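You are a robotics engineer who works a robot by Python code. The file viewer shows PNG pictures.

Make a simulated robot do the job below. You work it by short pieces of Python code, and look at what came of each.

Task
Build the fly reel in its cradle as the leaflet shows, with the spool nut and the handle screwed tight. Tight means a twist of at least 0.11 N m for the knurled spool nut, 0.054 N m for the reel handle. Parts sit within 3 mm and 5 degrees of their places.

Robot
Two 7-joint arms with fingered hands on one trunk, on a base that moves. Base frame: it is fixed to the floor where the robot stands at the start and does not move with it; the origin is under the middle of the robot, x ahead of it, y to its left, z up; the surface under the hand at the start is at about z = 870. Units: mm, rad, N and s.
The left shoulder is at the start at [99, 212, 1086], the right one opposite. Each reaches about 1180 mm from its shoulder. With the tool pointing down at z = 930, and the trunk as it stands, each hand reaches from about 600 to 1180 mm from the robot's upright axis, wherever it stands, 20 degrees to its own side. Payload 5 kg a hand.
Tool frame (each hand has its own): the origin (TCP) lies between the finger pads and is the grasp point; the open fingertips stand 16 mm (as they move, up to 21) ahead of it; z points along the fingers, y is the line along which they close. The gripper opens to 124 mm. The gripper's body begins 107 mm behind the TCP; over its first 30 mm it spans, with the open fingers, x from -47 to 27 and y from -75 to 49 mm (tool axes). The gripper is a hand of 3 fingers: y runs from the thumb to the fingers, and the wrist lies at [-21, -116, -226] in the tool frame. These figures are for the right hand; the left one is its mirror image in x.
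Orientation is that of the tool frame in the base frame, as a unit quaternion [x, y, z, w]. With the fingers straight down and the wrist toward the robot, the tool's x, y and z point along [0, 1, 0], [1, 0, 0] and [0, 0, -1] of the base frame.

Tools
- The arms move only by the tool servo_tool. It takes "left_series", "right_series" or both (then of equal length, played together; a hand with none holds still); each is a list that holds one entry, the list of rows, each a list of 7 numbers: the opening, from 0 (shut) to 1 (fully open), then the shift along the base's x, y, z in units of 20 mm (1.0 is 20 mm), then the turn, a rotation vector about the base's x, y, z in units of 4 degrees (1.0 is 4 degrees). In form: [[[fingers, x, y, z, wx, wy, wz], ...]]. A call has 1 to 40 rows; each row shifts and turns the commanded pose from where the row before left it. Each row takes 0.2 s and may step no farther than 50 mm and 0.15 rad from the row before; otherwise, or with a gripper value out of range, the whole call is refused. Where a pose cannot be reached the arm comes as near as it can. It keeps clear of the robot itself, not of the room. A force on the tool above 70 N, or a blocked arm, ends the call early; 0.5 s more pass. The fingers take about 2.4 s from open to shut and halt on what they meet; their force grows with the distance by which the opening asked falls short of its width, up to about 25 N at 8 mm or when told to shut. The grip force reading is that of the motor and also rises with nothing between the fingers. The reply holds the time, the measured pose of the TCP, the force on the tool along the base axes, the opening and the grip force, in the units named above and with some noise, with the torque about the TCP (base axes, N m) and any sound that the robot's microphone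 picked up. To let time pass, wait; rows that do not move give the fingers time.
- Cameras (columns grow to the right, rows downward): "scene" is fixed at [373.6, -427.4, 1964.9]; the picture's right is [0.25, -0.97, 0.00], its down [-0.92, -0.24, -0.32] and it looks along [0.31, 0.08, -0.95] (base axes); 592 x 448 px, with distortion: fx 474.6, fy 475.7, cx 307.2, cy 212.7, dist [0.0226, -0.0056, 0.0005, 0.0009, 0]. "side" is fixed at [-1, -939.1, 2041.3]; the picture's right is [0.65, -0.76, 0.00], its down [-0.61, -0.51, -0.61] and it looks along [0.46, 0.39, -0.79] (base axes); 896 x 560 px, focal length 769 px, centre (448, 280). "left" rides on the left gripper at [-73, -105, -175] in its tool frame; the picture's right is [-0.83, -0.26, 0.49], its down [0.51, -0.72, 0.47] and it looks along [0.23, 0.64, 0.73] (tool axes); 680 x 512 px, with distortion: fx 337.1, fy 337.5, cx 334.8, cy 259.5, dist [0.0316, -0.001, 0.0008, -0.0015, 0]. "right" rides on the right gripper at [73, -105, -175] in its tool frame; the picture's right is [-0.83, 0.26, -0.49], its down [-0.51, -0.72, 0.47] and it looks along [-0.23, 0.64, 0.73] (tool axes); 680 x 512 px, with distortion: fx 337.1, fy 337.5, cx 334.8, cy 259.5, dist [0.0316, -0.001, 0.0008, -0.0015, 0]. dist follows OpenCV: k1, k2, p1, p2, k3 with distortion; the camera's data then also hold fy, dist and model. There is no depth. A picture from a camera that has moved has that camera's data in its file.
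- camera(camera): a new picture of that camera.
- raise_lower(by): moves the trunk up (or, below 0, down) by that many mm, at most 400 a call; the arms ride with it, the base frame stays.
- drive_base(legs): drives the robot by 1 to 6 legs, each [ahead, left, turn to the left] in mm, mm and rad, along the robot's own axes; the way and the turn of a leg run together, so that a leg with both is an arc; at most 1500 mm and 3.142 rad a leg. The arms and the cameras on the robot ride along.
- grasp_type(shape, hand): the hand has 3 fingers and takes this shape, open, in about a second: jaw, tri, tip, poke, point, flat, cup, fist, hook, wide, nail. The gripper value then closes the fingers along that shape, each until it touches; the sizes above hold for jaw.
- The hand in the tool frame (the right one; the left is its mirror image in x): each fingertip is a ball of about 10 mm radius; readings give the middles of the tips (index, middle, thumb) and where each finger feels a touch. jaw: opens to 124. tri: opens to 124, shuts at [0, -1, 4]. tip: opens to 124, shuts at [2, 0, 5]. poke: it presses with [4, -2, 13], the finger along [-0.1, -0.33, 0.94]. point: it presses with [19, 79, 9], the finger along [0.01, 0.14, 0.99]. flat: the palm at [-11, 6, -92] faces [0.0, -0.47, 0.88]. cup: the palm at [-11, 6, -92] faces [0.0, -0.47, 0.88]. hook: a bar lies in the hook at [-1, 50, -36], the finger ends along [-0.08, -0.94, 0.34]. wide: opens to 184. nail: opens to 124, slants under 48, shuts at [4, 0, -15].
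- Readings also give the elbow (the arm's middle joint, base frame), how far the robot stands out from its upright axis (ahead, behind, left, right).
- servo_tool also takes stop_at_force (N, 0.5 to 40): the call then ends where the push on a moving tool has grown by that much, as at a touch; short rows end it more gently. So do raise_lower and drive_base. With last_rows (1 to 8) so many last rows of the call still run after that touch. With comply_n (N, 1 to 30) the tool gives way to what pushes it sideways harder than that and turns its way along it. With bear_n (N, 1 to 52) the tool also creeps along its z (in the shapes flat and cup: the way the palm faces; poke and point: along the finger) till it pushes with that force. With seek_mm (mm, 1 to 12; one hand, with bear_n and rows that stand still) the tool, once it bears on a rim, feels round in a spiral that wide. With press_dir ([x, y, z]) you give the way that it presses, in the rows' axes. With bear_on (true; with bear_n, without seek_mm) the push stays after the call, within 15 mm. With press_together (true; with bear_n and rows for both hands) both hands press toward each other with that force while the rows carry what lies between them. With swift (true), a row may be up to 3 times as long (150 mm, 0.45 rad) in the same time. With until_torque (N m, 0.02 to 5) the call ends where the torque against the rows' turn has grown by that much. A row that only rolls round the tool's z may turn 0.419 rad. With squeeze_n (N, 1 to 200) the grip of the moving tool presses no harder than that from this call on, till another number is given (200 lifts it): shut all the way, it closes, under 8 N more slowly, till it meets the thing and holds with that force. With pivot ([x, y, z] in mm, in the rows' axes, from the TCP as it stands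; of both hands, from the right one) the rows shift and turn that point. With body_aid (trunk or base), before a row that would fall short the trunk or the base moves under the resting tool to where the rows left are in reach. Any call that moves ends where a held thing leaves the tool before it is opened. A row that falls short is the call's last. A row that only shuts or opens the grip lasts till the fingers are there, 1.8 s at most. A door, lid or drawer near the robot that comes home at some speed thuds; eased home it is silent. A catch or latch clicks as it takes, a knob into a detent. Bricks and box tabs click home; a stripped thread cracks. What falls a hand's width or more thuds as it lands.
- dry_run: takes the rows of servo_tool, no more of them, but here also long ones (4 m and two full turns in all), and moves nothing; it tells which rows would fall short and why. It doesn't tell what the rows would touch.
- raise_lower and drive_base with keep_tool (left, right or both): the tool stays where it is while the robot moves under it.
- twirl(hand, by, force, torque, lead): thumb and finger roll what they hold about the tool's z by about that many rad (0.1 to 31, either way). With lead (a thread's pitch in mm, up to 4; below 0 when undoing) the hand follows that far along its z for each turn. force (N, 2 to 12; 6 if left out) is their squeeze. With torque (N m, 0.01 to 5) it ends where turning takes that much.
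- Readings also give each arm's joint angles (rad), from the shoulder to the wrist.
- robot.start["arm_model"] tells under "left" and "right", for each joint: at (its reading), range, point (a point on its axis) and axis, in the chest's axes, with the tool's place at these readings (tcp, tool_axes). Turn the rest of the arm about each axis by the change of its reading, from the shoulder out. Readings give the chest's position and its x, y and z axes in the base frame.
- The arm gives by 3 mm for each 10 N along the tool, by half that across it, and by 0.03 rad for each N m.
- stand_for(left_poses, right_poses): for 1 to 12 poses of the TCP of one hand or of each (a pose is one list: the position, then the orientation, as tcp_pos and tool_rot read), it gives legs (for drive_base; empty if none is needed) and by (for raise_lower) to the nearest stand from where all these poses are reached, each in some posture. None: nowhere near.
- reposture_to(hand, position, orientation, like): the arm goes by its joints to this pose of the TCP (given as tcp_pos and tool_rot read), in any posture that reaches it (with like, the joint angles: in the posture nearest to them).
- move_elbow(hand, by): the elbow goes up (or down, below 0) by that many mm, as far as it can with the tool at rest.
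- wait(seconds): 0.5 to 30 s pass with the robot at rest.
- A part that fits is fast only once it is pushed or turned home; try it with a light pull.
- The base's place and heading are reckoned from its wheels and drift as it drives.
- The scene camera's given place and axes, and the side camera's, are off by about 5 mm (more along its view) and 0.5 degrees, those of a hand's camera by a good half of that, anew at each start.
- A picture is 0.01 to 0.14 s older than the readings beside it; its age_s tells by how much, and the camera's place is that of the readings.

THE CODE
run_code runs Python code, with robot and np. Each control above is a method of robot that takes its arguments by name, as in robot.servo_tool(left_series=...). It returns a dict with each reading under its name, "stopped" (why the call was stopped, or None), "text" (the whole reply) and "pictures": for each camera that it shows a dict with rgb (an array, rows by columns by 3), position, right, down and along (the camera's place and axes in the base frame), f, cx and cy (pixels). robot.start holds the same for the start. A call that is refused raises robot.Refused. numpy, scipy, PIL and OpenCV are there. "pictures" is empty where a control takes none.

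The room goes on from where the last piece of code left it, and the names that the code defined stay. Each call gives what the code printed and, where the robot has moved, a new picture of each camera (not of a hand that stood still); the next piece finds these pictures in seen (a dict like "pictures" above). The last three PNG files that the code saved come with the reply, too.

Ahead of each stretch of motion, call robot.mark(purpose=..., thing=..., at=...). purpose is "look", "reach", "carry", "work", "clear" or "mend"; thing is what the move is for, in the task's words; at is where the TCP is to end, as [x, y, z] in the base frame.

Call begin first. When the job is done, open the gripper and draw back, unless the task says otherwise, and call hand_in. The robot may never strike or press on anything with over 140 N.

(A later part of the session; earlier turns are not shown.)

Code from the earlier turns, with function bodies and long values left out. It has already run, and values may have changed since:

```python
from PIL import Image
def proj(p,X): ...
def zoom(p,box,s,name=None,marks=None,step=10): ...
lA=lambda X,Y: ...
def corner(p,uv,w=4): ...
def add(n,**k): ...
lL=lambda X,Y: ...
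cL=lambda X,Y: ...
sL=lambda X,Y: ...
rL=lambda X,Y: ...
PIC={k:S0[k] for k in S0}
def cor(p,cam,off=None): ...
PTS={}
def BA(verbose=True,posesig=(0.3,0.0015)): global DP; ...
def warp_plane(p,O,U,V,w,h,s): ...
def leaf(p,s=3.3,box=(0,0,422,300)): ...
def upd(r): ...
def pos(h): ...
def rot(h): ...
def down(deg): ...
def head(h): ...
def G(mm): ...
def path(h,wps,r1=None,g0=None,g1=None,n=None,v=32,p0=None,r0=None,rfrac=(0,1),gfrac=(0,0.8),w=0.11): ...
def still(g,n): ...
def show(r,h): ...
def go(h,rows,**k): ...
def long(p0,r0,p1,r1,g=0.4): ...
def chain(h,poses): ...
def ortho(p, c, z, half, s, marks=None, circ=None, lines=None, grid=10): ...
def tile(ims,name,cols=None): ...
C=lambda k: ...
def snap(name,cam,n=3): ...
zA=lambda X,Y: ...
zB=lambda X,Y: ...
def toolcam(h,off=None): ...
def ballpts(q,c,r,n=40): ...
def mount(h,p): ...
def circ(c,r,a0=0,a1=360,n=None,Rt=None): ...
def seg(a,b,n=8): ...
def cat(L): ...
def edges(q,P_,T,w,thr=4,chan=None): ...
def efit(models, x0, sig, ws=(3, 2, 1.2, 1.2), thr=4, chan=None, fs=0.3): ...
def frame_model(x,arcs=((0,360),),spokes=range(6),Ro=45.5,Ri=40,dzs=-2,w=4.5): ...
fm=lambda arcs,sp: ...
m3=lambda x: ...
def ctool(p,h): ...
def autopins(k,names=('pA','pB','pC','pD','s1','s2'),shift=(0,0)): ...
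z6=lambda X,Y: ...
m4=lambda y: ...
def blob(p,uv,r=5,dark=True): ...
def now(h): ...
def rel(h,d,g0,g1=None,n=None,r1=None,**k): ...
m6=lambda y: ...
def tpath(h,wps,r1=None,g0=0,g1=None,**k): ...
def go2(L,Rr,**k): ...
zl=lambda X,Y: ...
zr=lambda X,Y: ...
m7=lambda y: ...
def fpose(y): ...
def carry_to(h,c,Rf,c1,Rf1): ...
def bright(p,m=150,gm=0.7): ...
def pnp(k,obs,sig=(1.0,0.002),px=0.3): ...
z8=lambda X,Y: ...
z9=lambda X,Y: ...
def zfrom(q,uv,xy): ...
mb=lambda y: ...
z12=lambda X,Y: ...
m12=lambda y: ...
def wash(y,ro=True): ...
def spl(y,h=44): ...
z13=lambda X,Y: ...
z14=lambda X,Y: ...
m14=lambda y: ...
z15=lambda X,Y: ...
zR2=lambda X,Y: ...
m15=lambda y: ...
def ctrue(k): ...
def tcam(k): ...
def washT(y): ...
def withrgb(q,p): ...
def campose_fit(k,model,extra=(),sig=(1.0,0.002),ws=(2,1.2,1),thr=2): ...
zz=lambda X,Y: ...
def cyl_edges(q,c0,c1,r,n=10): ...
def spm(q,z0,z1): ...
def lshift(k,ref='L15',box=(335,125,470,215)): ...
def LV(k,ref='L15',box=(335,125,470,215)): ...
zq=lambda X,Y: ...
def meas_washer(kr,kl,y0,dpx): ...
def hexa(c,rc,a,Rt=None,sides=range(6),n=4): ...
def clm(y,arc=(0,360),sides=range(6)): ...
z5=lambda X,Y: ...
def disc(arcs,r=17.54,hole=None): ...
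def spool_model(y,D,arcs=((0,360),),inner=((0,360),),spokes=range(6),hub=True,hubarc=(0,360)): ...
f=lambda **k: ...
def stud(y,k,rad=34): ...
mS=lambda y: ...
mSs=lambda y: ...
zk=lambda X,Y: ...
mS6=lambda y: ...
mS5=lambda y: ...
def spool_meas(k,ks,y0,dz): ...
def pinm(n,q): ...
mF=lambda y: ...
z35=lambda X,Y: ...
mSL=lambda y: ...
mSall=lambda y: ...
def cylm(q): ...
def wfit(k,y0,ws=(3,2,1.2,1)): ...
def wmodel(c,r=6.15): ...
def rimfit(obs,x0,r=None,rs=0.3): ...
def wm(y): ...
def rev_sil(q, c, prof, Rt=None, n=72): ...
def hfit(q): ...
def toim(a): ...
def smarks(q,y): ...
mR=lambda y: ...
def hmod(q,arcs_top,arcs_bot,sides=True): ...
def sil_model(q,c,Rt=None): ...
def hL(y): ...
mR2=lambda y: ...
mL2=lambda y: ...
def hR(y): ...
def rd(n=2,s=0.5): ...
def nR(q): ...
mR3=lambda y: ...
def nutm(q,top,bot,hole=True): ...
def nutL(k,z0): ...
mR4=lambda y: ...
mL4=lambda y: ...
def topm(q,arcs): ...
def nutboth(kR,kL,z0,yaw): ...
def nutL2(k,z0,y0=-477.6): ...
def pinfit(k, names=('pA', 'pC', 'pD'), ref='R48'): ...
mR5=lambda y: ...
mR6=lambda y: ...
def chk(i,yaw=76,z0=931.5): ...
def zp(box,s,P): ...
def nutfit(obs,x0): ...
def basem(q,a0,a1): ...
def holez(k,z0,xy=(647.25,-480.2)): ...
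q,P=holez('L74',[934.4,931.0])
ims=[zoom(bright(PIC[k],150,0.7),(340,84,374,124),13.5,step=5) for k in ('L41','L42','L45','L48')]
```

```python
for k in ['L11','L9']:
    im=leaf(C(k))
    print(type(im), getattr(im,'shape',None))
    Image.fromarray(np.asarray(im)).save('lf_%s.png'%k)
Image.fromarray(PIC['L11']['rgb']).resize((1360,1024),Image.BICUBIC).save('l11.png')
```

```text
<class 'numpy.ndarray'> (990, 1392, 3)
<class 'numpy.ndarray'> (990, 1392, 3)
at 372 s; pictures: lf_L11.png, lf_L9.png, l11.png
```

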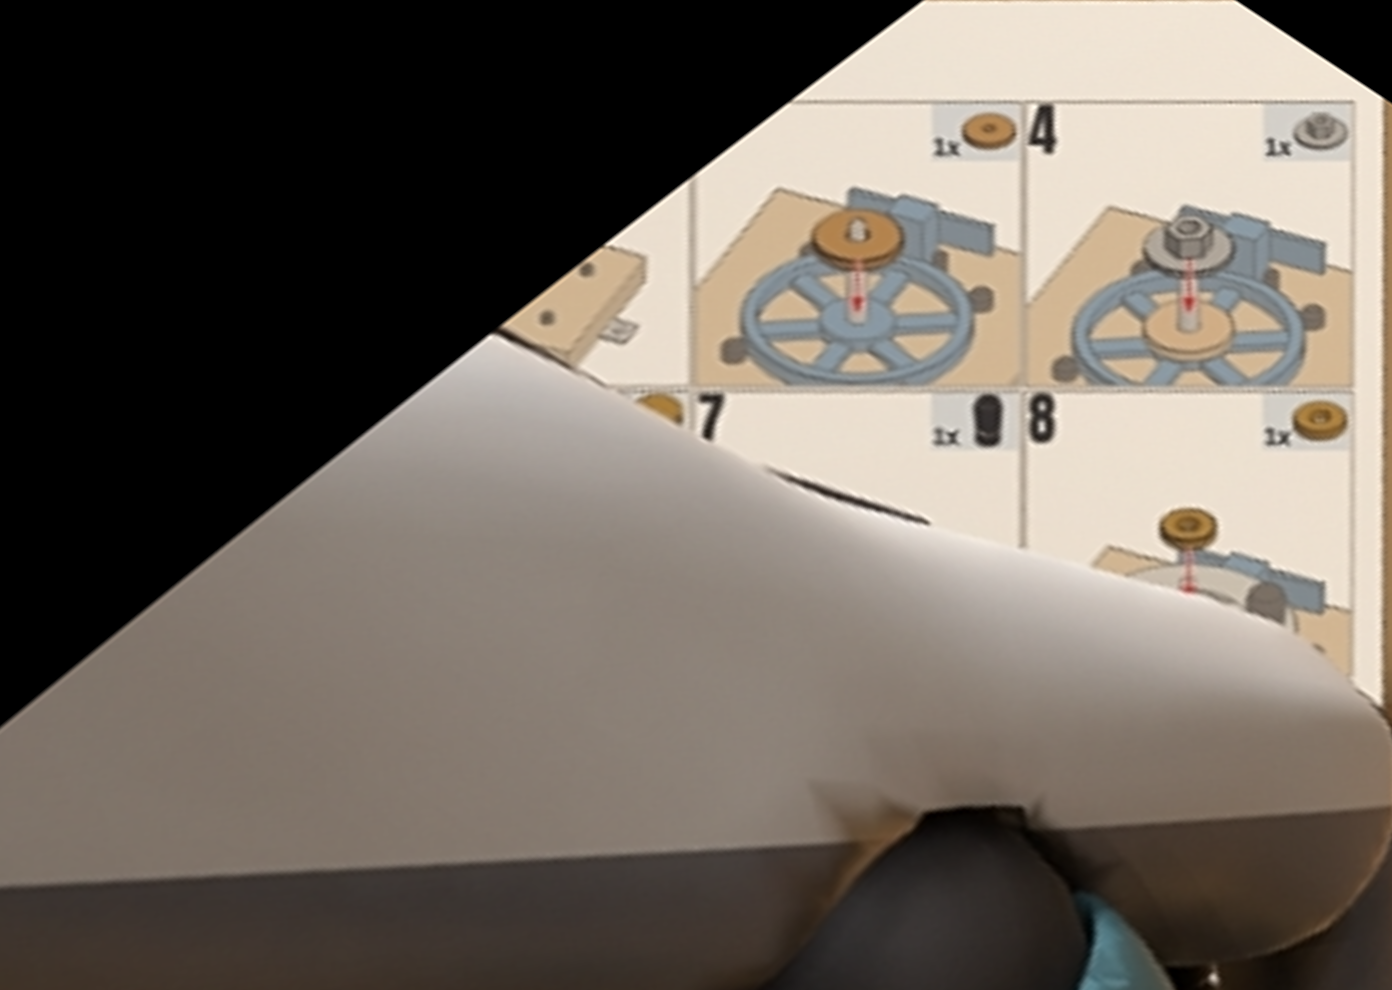

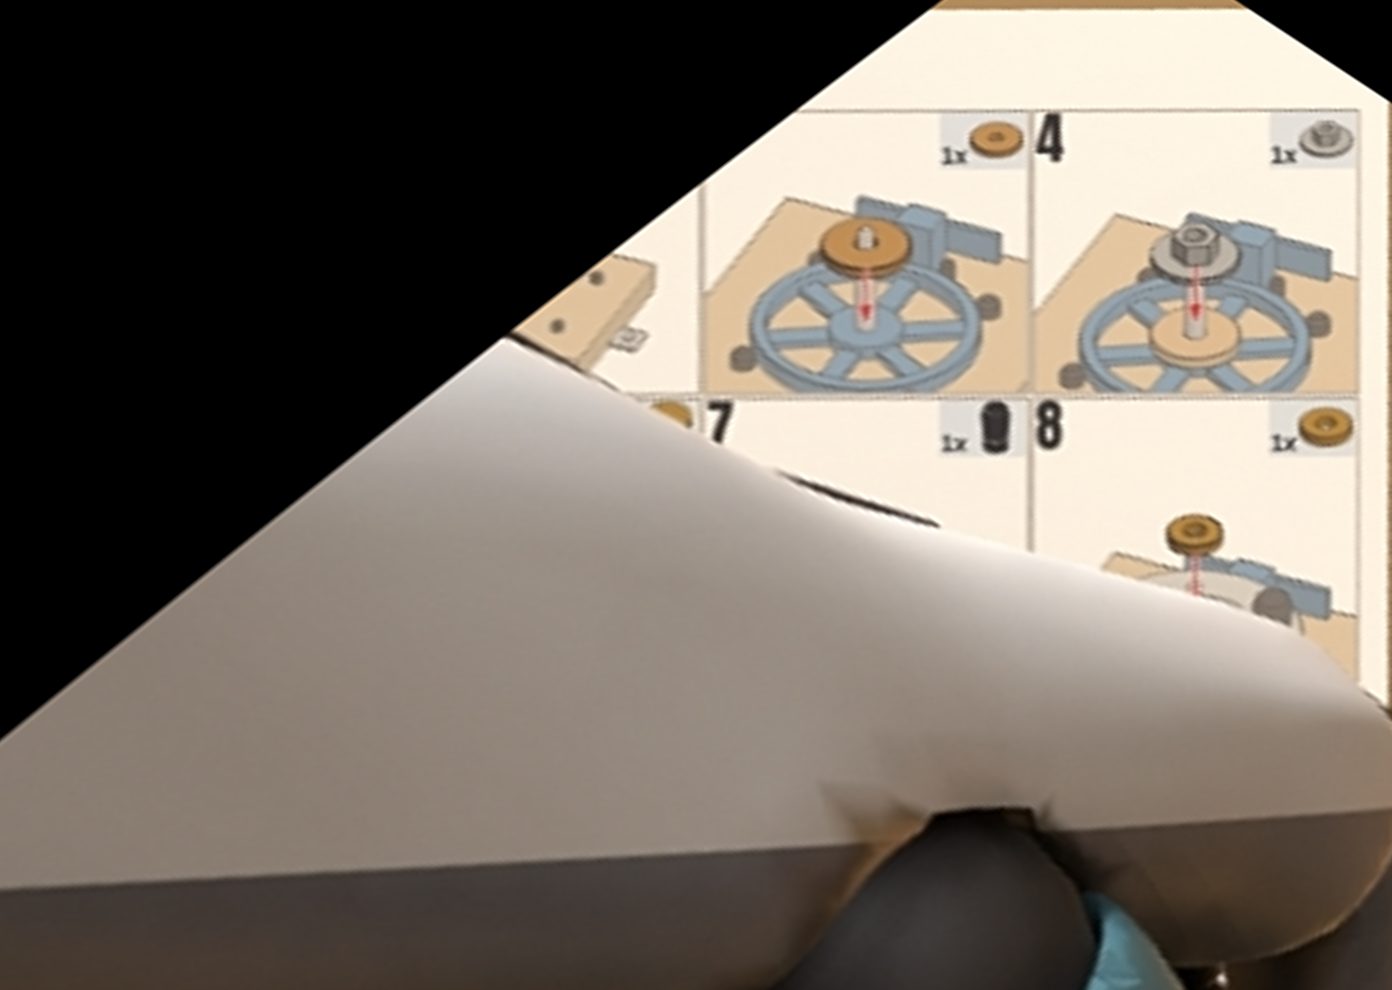

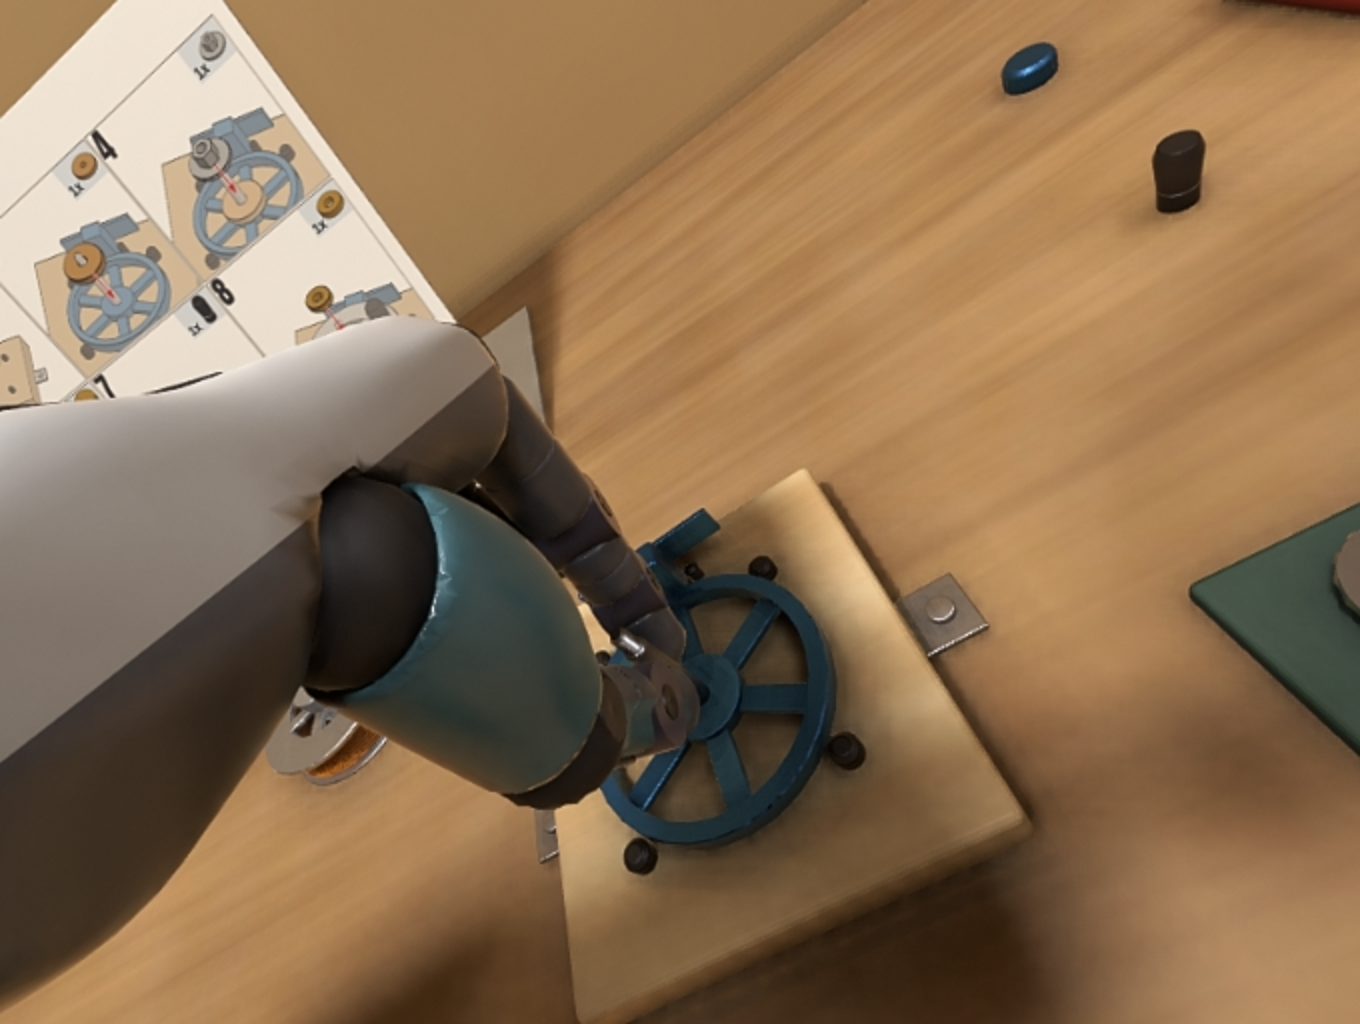

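```python
cs=np.array([PTS[k] for k in ['LTL','LTR','LBL','LBR']])
out=[]
for k in PIC:
    try:
        q=C(k)
    except Exception as e:
        continue
    uv=proj(q,cs); H,W=q['rgb'].shape[:2]
    d=(cs-q['position'])@np.array(q['along'])
    if (d>0).all():
        ins=((uv[:,0]>0)&(uv[:,0]<W)&(uv[:,1]>0)&(uv[:,1]<H)).sum()
        if ins>=2: out.append((k,int(ins),int(np.linalg.norm(uv[0]-uv[1]))))
print(out)
snap('R65','right',3);snap('L75','left',3);snap('S14','side',3);snap('C14','scene',3)
Image.fromarray(PIC['R65']['rgb']).resize((1360,1024),Image.BICUBIC).save('a.png')
Image.fromarray(PIC['L75']['rgb']).resize((1360,1024),Image.BICUBIC).save('b.png')
Image.fromarray(PIC['S14']['rgb']).resize((1344,840),Image.BICUBIC).save('c.png')
```

```text
[('scene', 3, 189), ('side', 4, 181), ('left', 2, 746), ('right', 3, 273), ('L1', 3, 449), ('L2', 2, 596), ('L3', 2, 598), ('L4', 2, 548), ('L5', 2, 638), ('L6', 2, 636), ('L7', 2, 333), ('L8', 2, 326), ('L9', 2, 333), ('L10', 2, 331), ('L11', 2, 332), ('L12', 3, 353), ('S1', 4, 181), ('C1', 3, 189), ('S2', 4, 181), ('C2', 3, 189), ('S3', 4, 181), ('S4', 4, 181), ('C4', 3, 189), ('S5', 4, 181), ('S6', 4, 181), ('S7', 4, 181), ('S8', 4, 181), ('S9', 4, 181), ('C9', 3, 189), ('S10', 4, 181), ('S11', 4, 181), ('S12', 4, 181), ('S13', 4, 181), ('R50', 2, 342), ('R51', 2, 360), ('R58', 3, 340), ('R58b', 3, 339), ('R59', 3, 325), ('R60', 3, 329), ('R63', 2, 370), ('R64', 2, 370)]
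at 372 s; pictures: a.png, b.png, c.png
```

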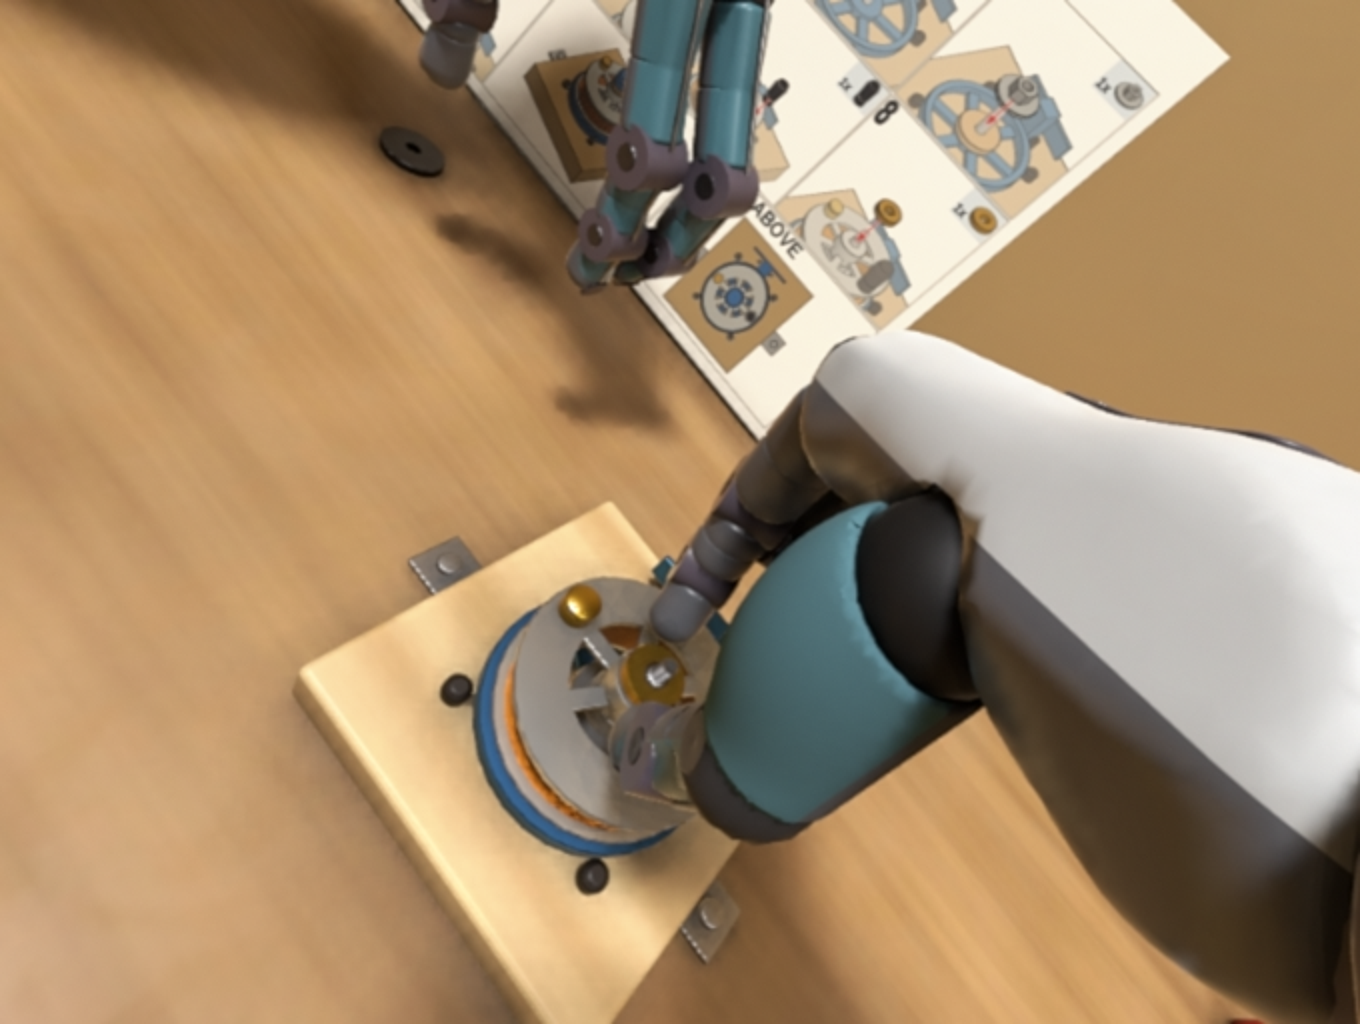

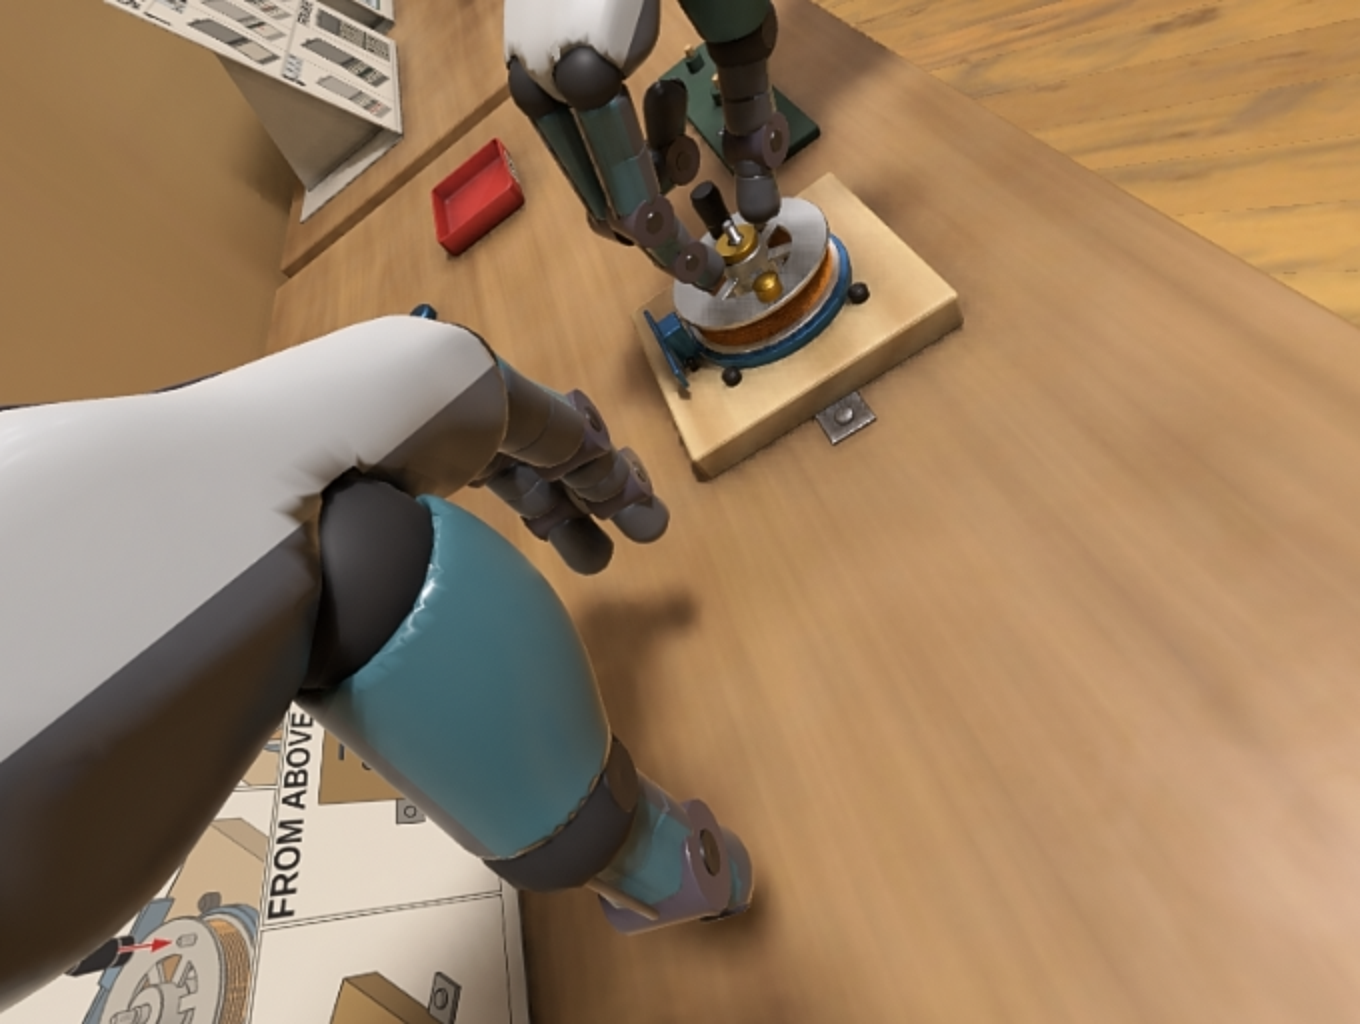

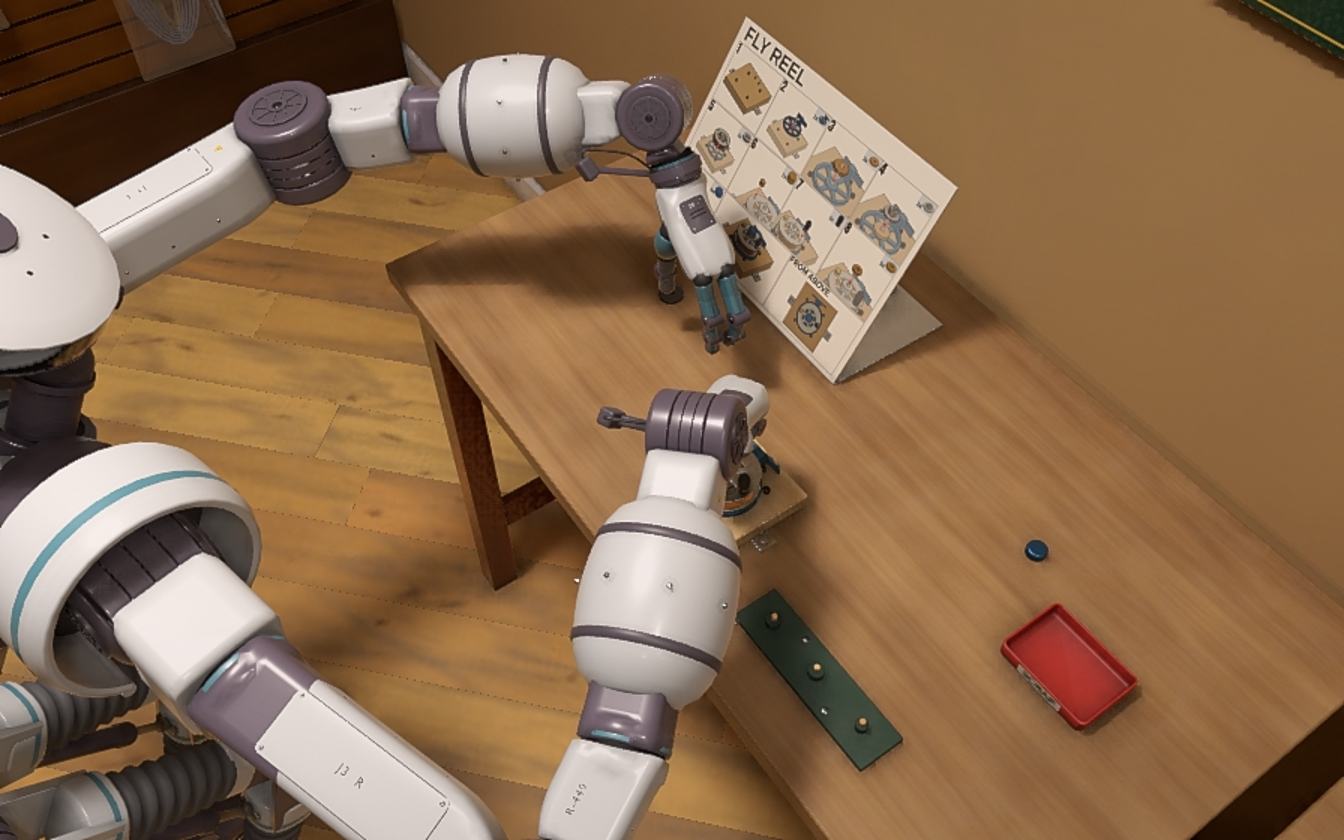

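```python
ims=[]
for k in ['L1','L2','L4','L5']:
    im=leaf(C(k),2.2)
    ims.append(Image.fromarray(np.asarray(im)))
W,H=ims[0].size
T=Image.new('RGB',(2*W,2*H))
for i,im in enumerate(ims): T.paste(im,((i%2)*W,(i//2)*H))
T.save('a.png')
ims=[]
for k in ['R58','R59','R60','R65']:
    im=leaf(C(k),7,(310,100,422,215))
    ims.append(Image.fromarray(np.asarray(im)))
W,H=ims[0].size
T=Image.new('RGB',(2*W,2*H))
for i,im in enumerate(ims): T.paste(im,((i%2)*W,(i//2)*H))
T.save('b.png')
zoom(PIC['R65'],(280,290,380,380),12,'c.png')
```

```text
at 372 s; pictures: a.png, b.png, c.png
```

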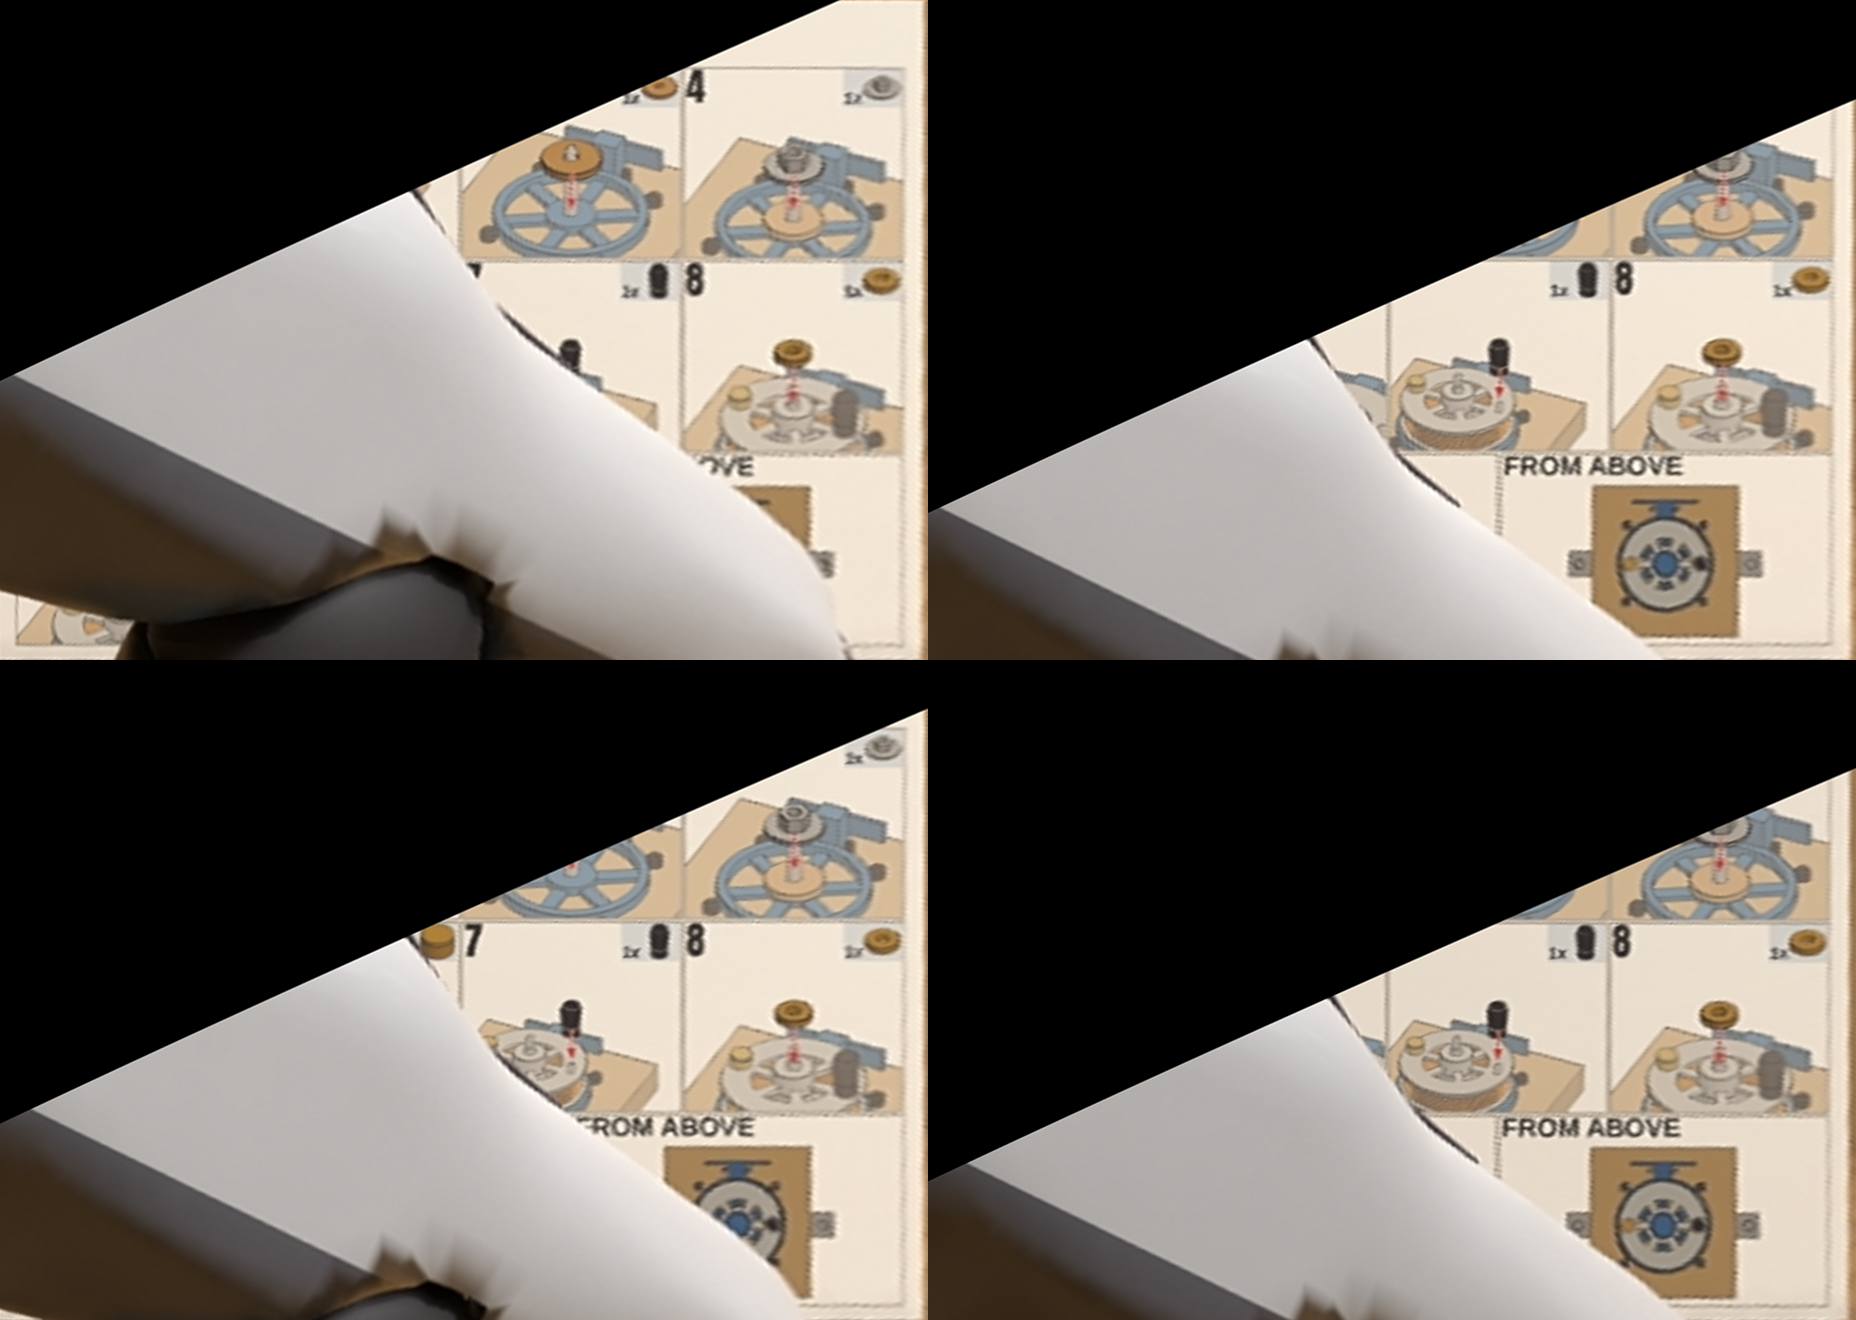

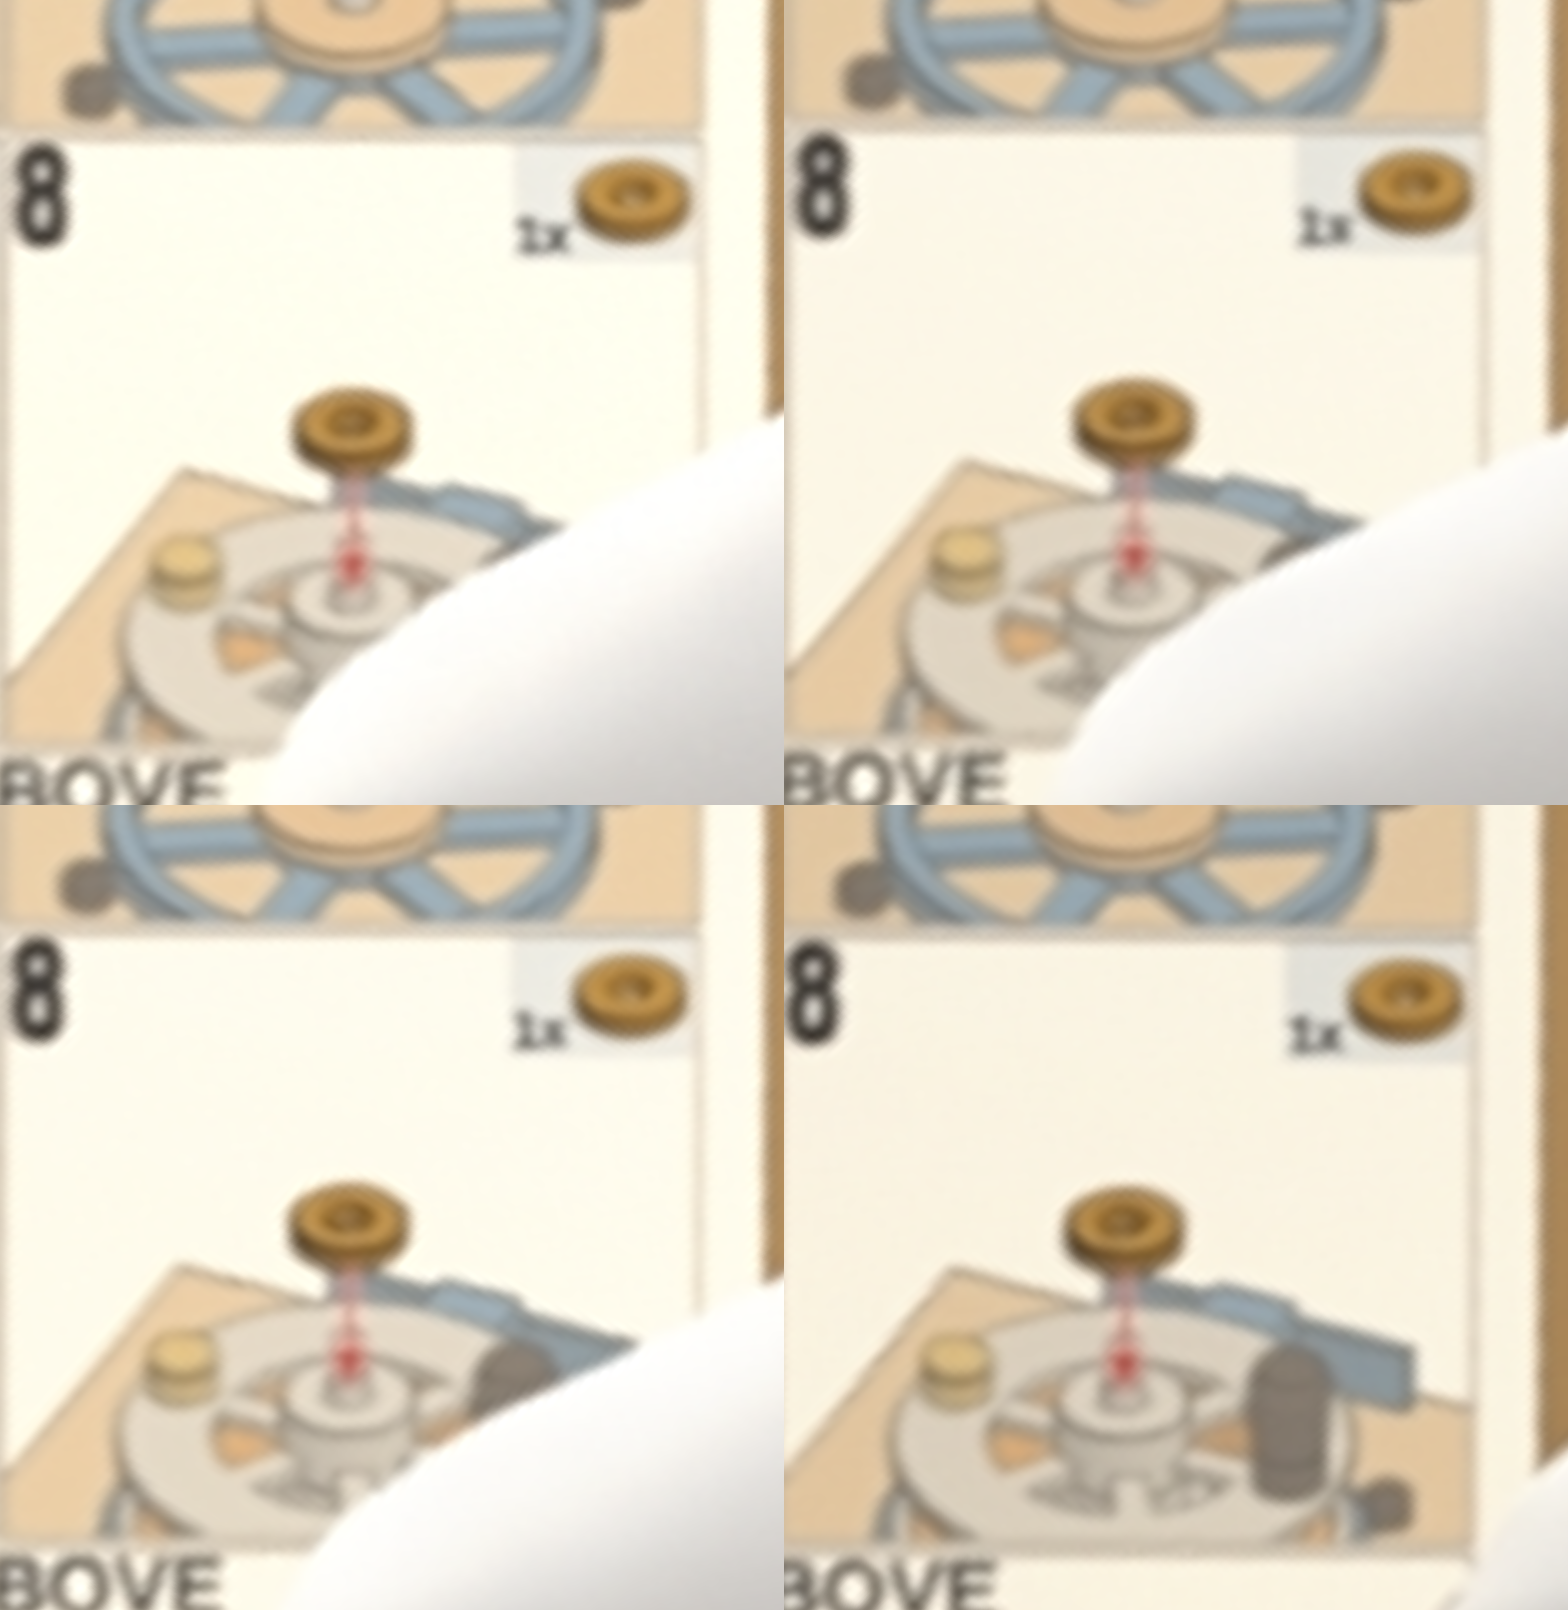

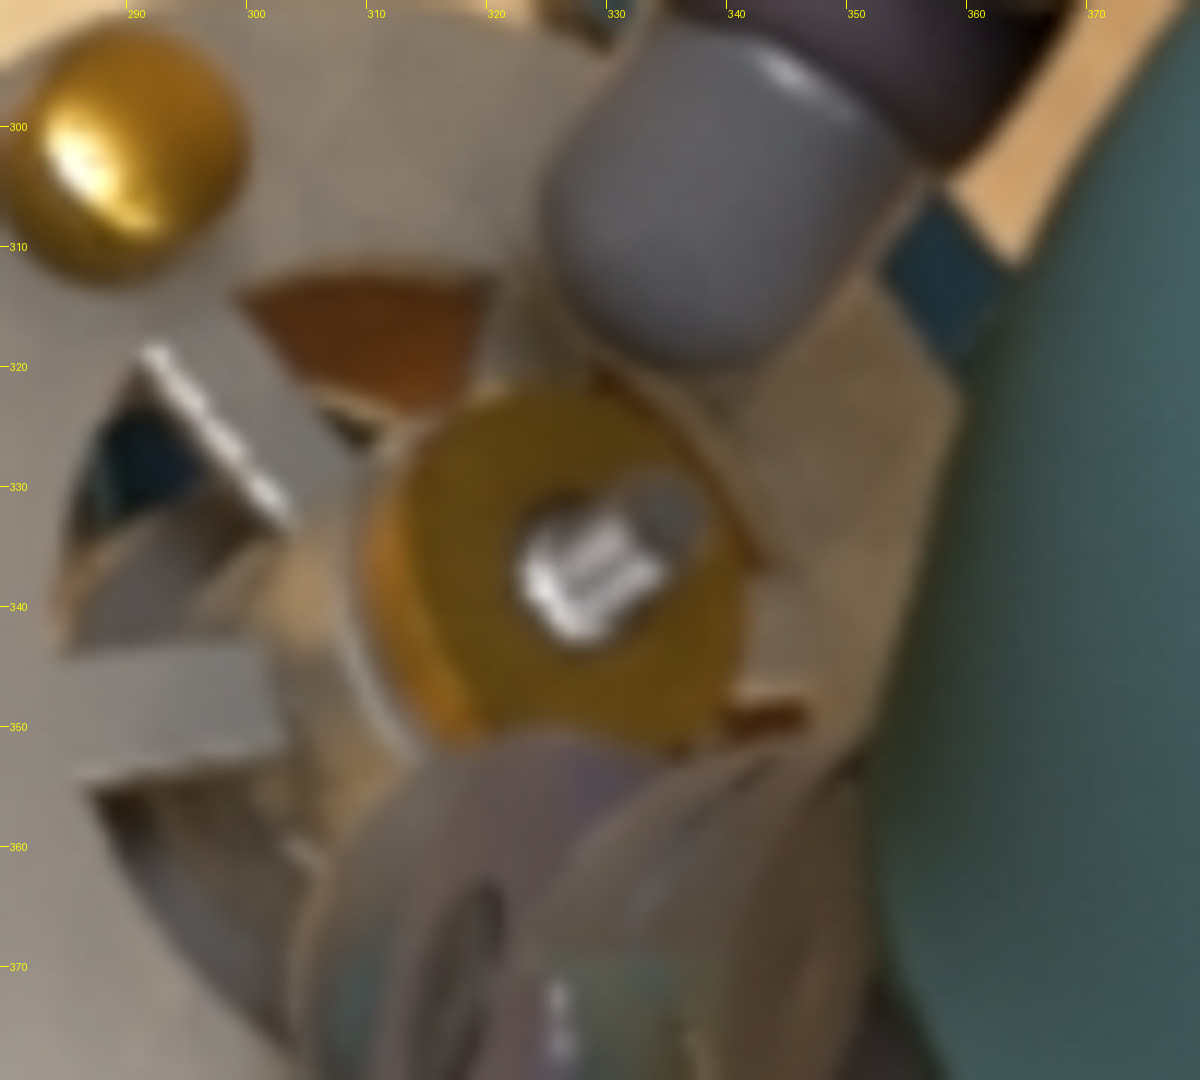

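```python
p=PIC['side']['rgb']; Image.fromarray(p).crop((230,0,896,560)).resize((1665,1400),Image.BICUBIC).save('a.png')
p=PIC['scene']['rgb']; Image.fromarray(p).resize((1776,1344),Image.BICUBIC).save('b.png')
p=PIC['C14']['rgb']; Image.fromarray(p).resize((1480,1120),Image.BICUBIC).save('c.png')
```

```text
at 372 s; pictures: a.png, b.png, c.png
```

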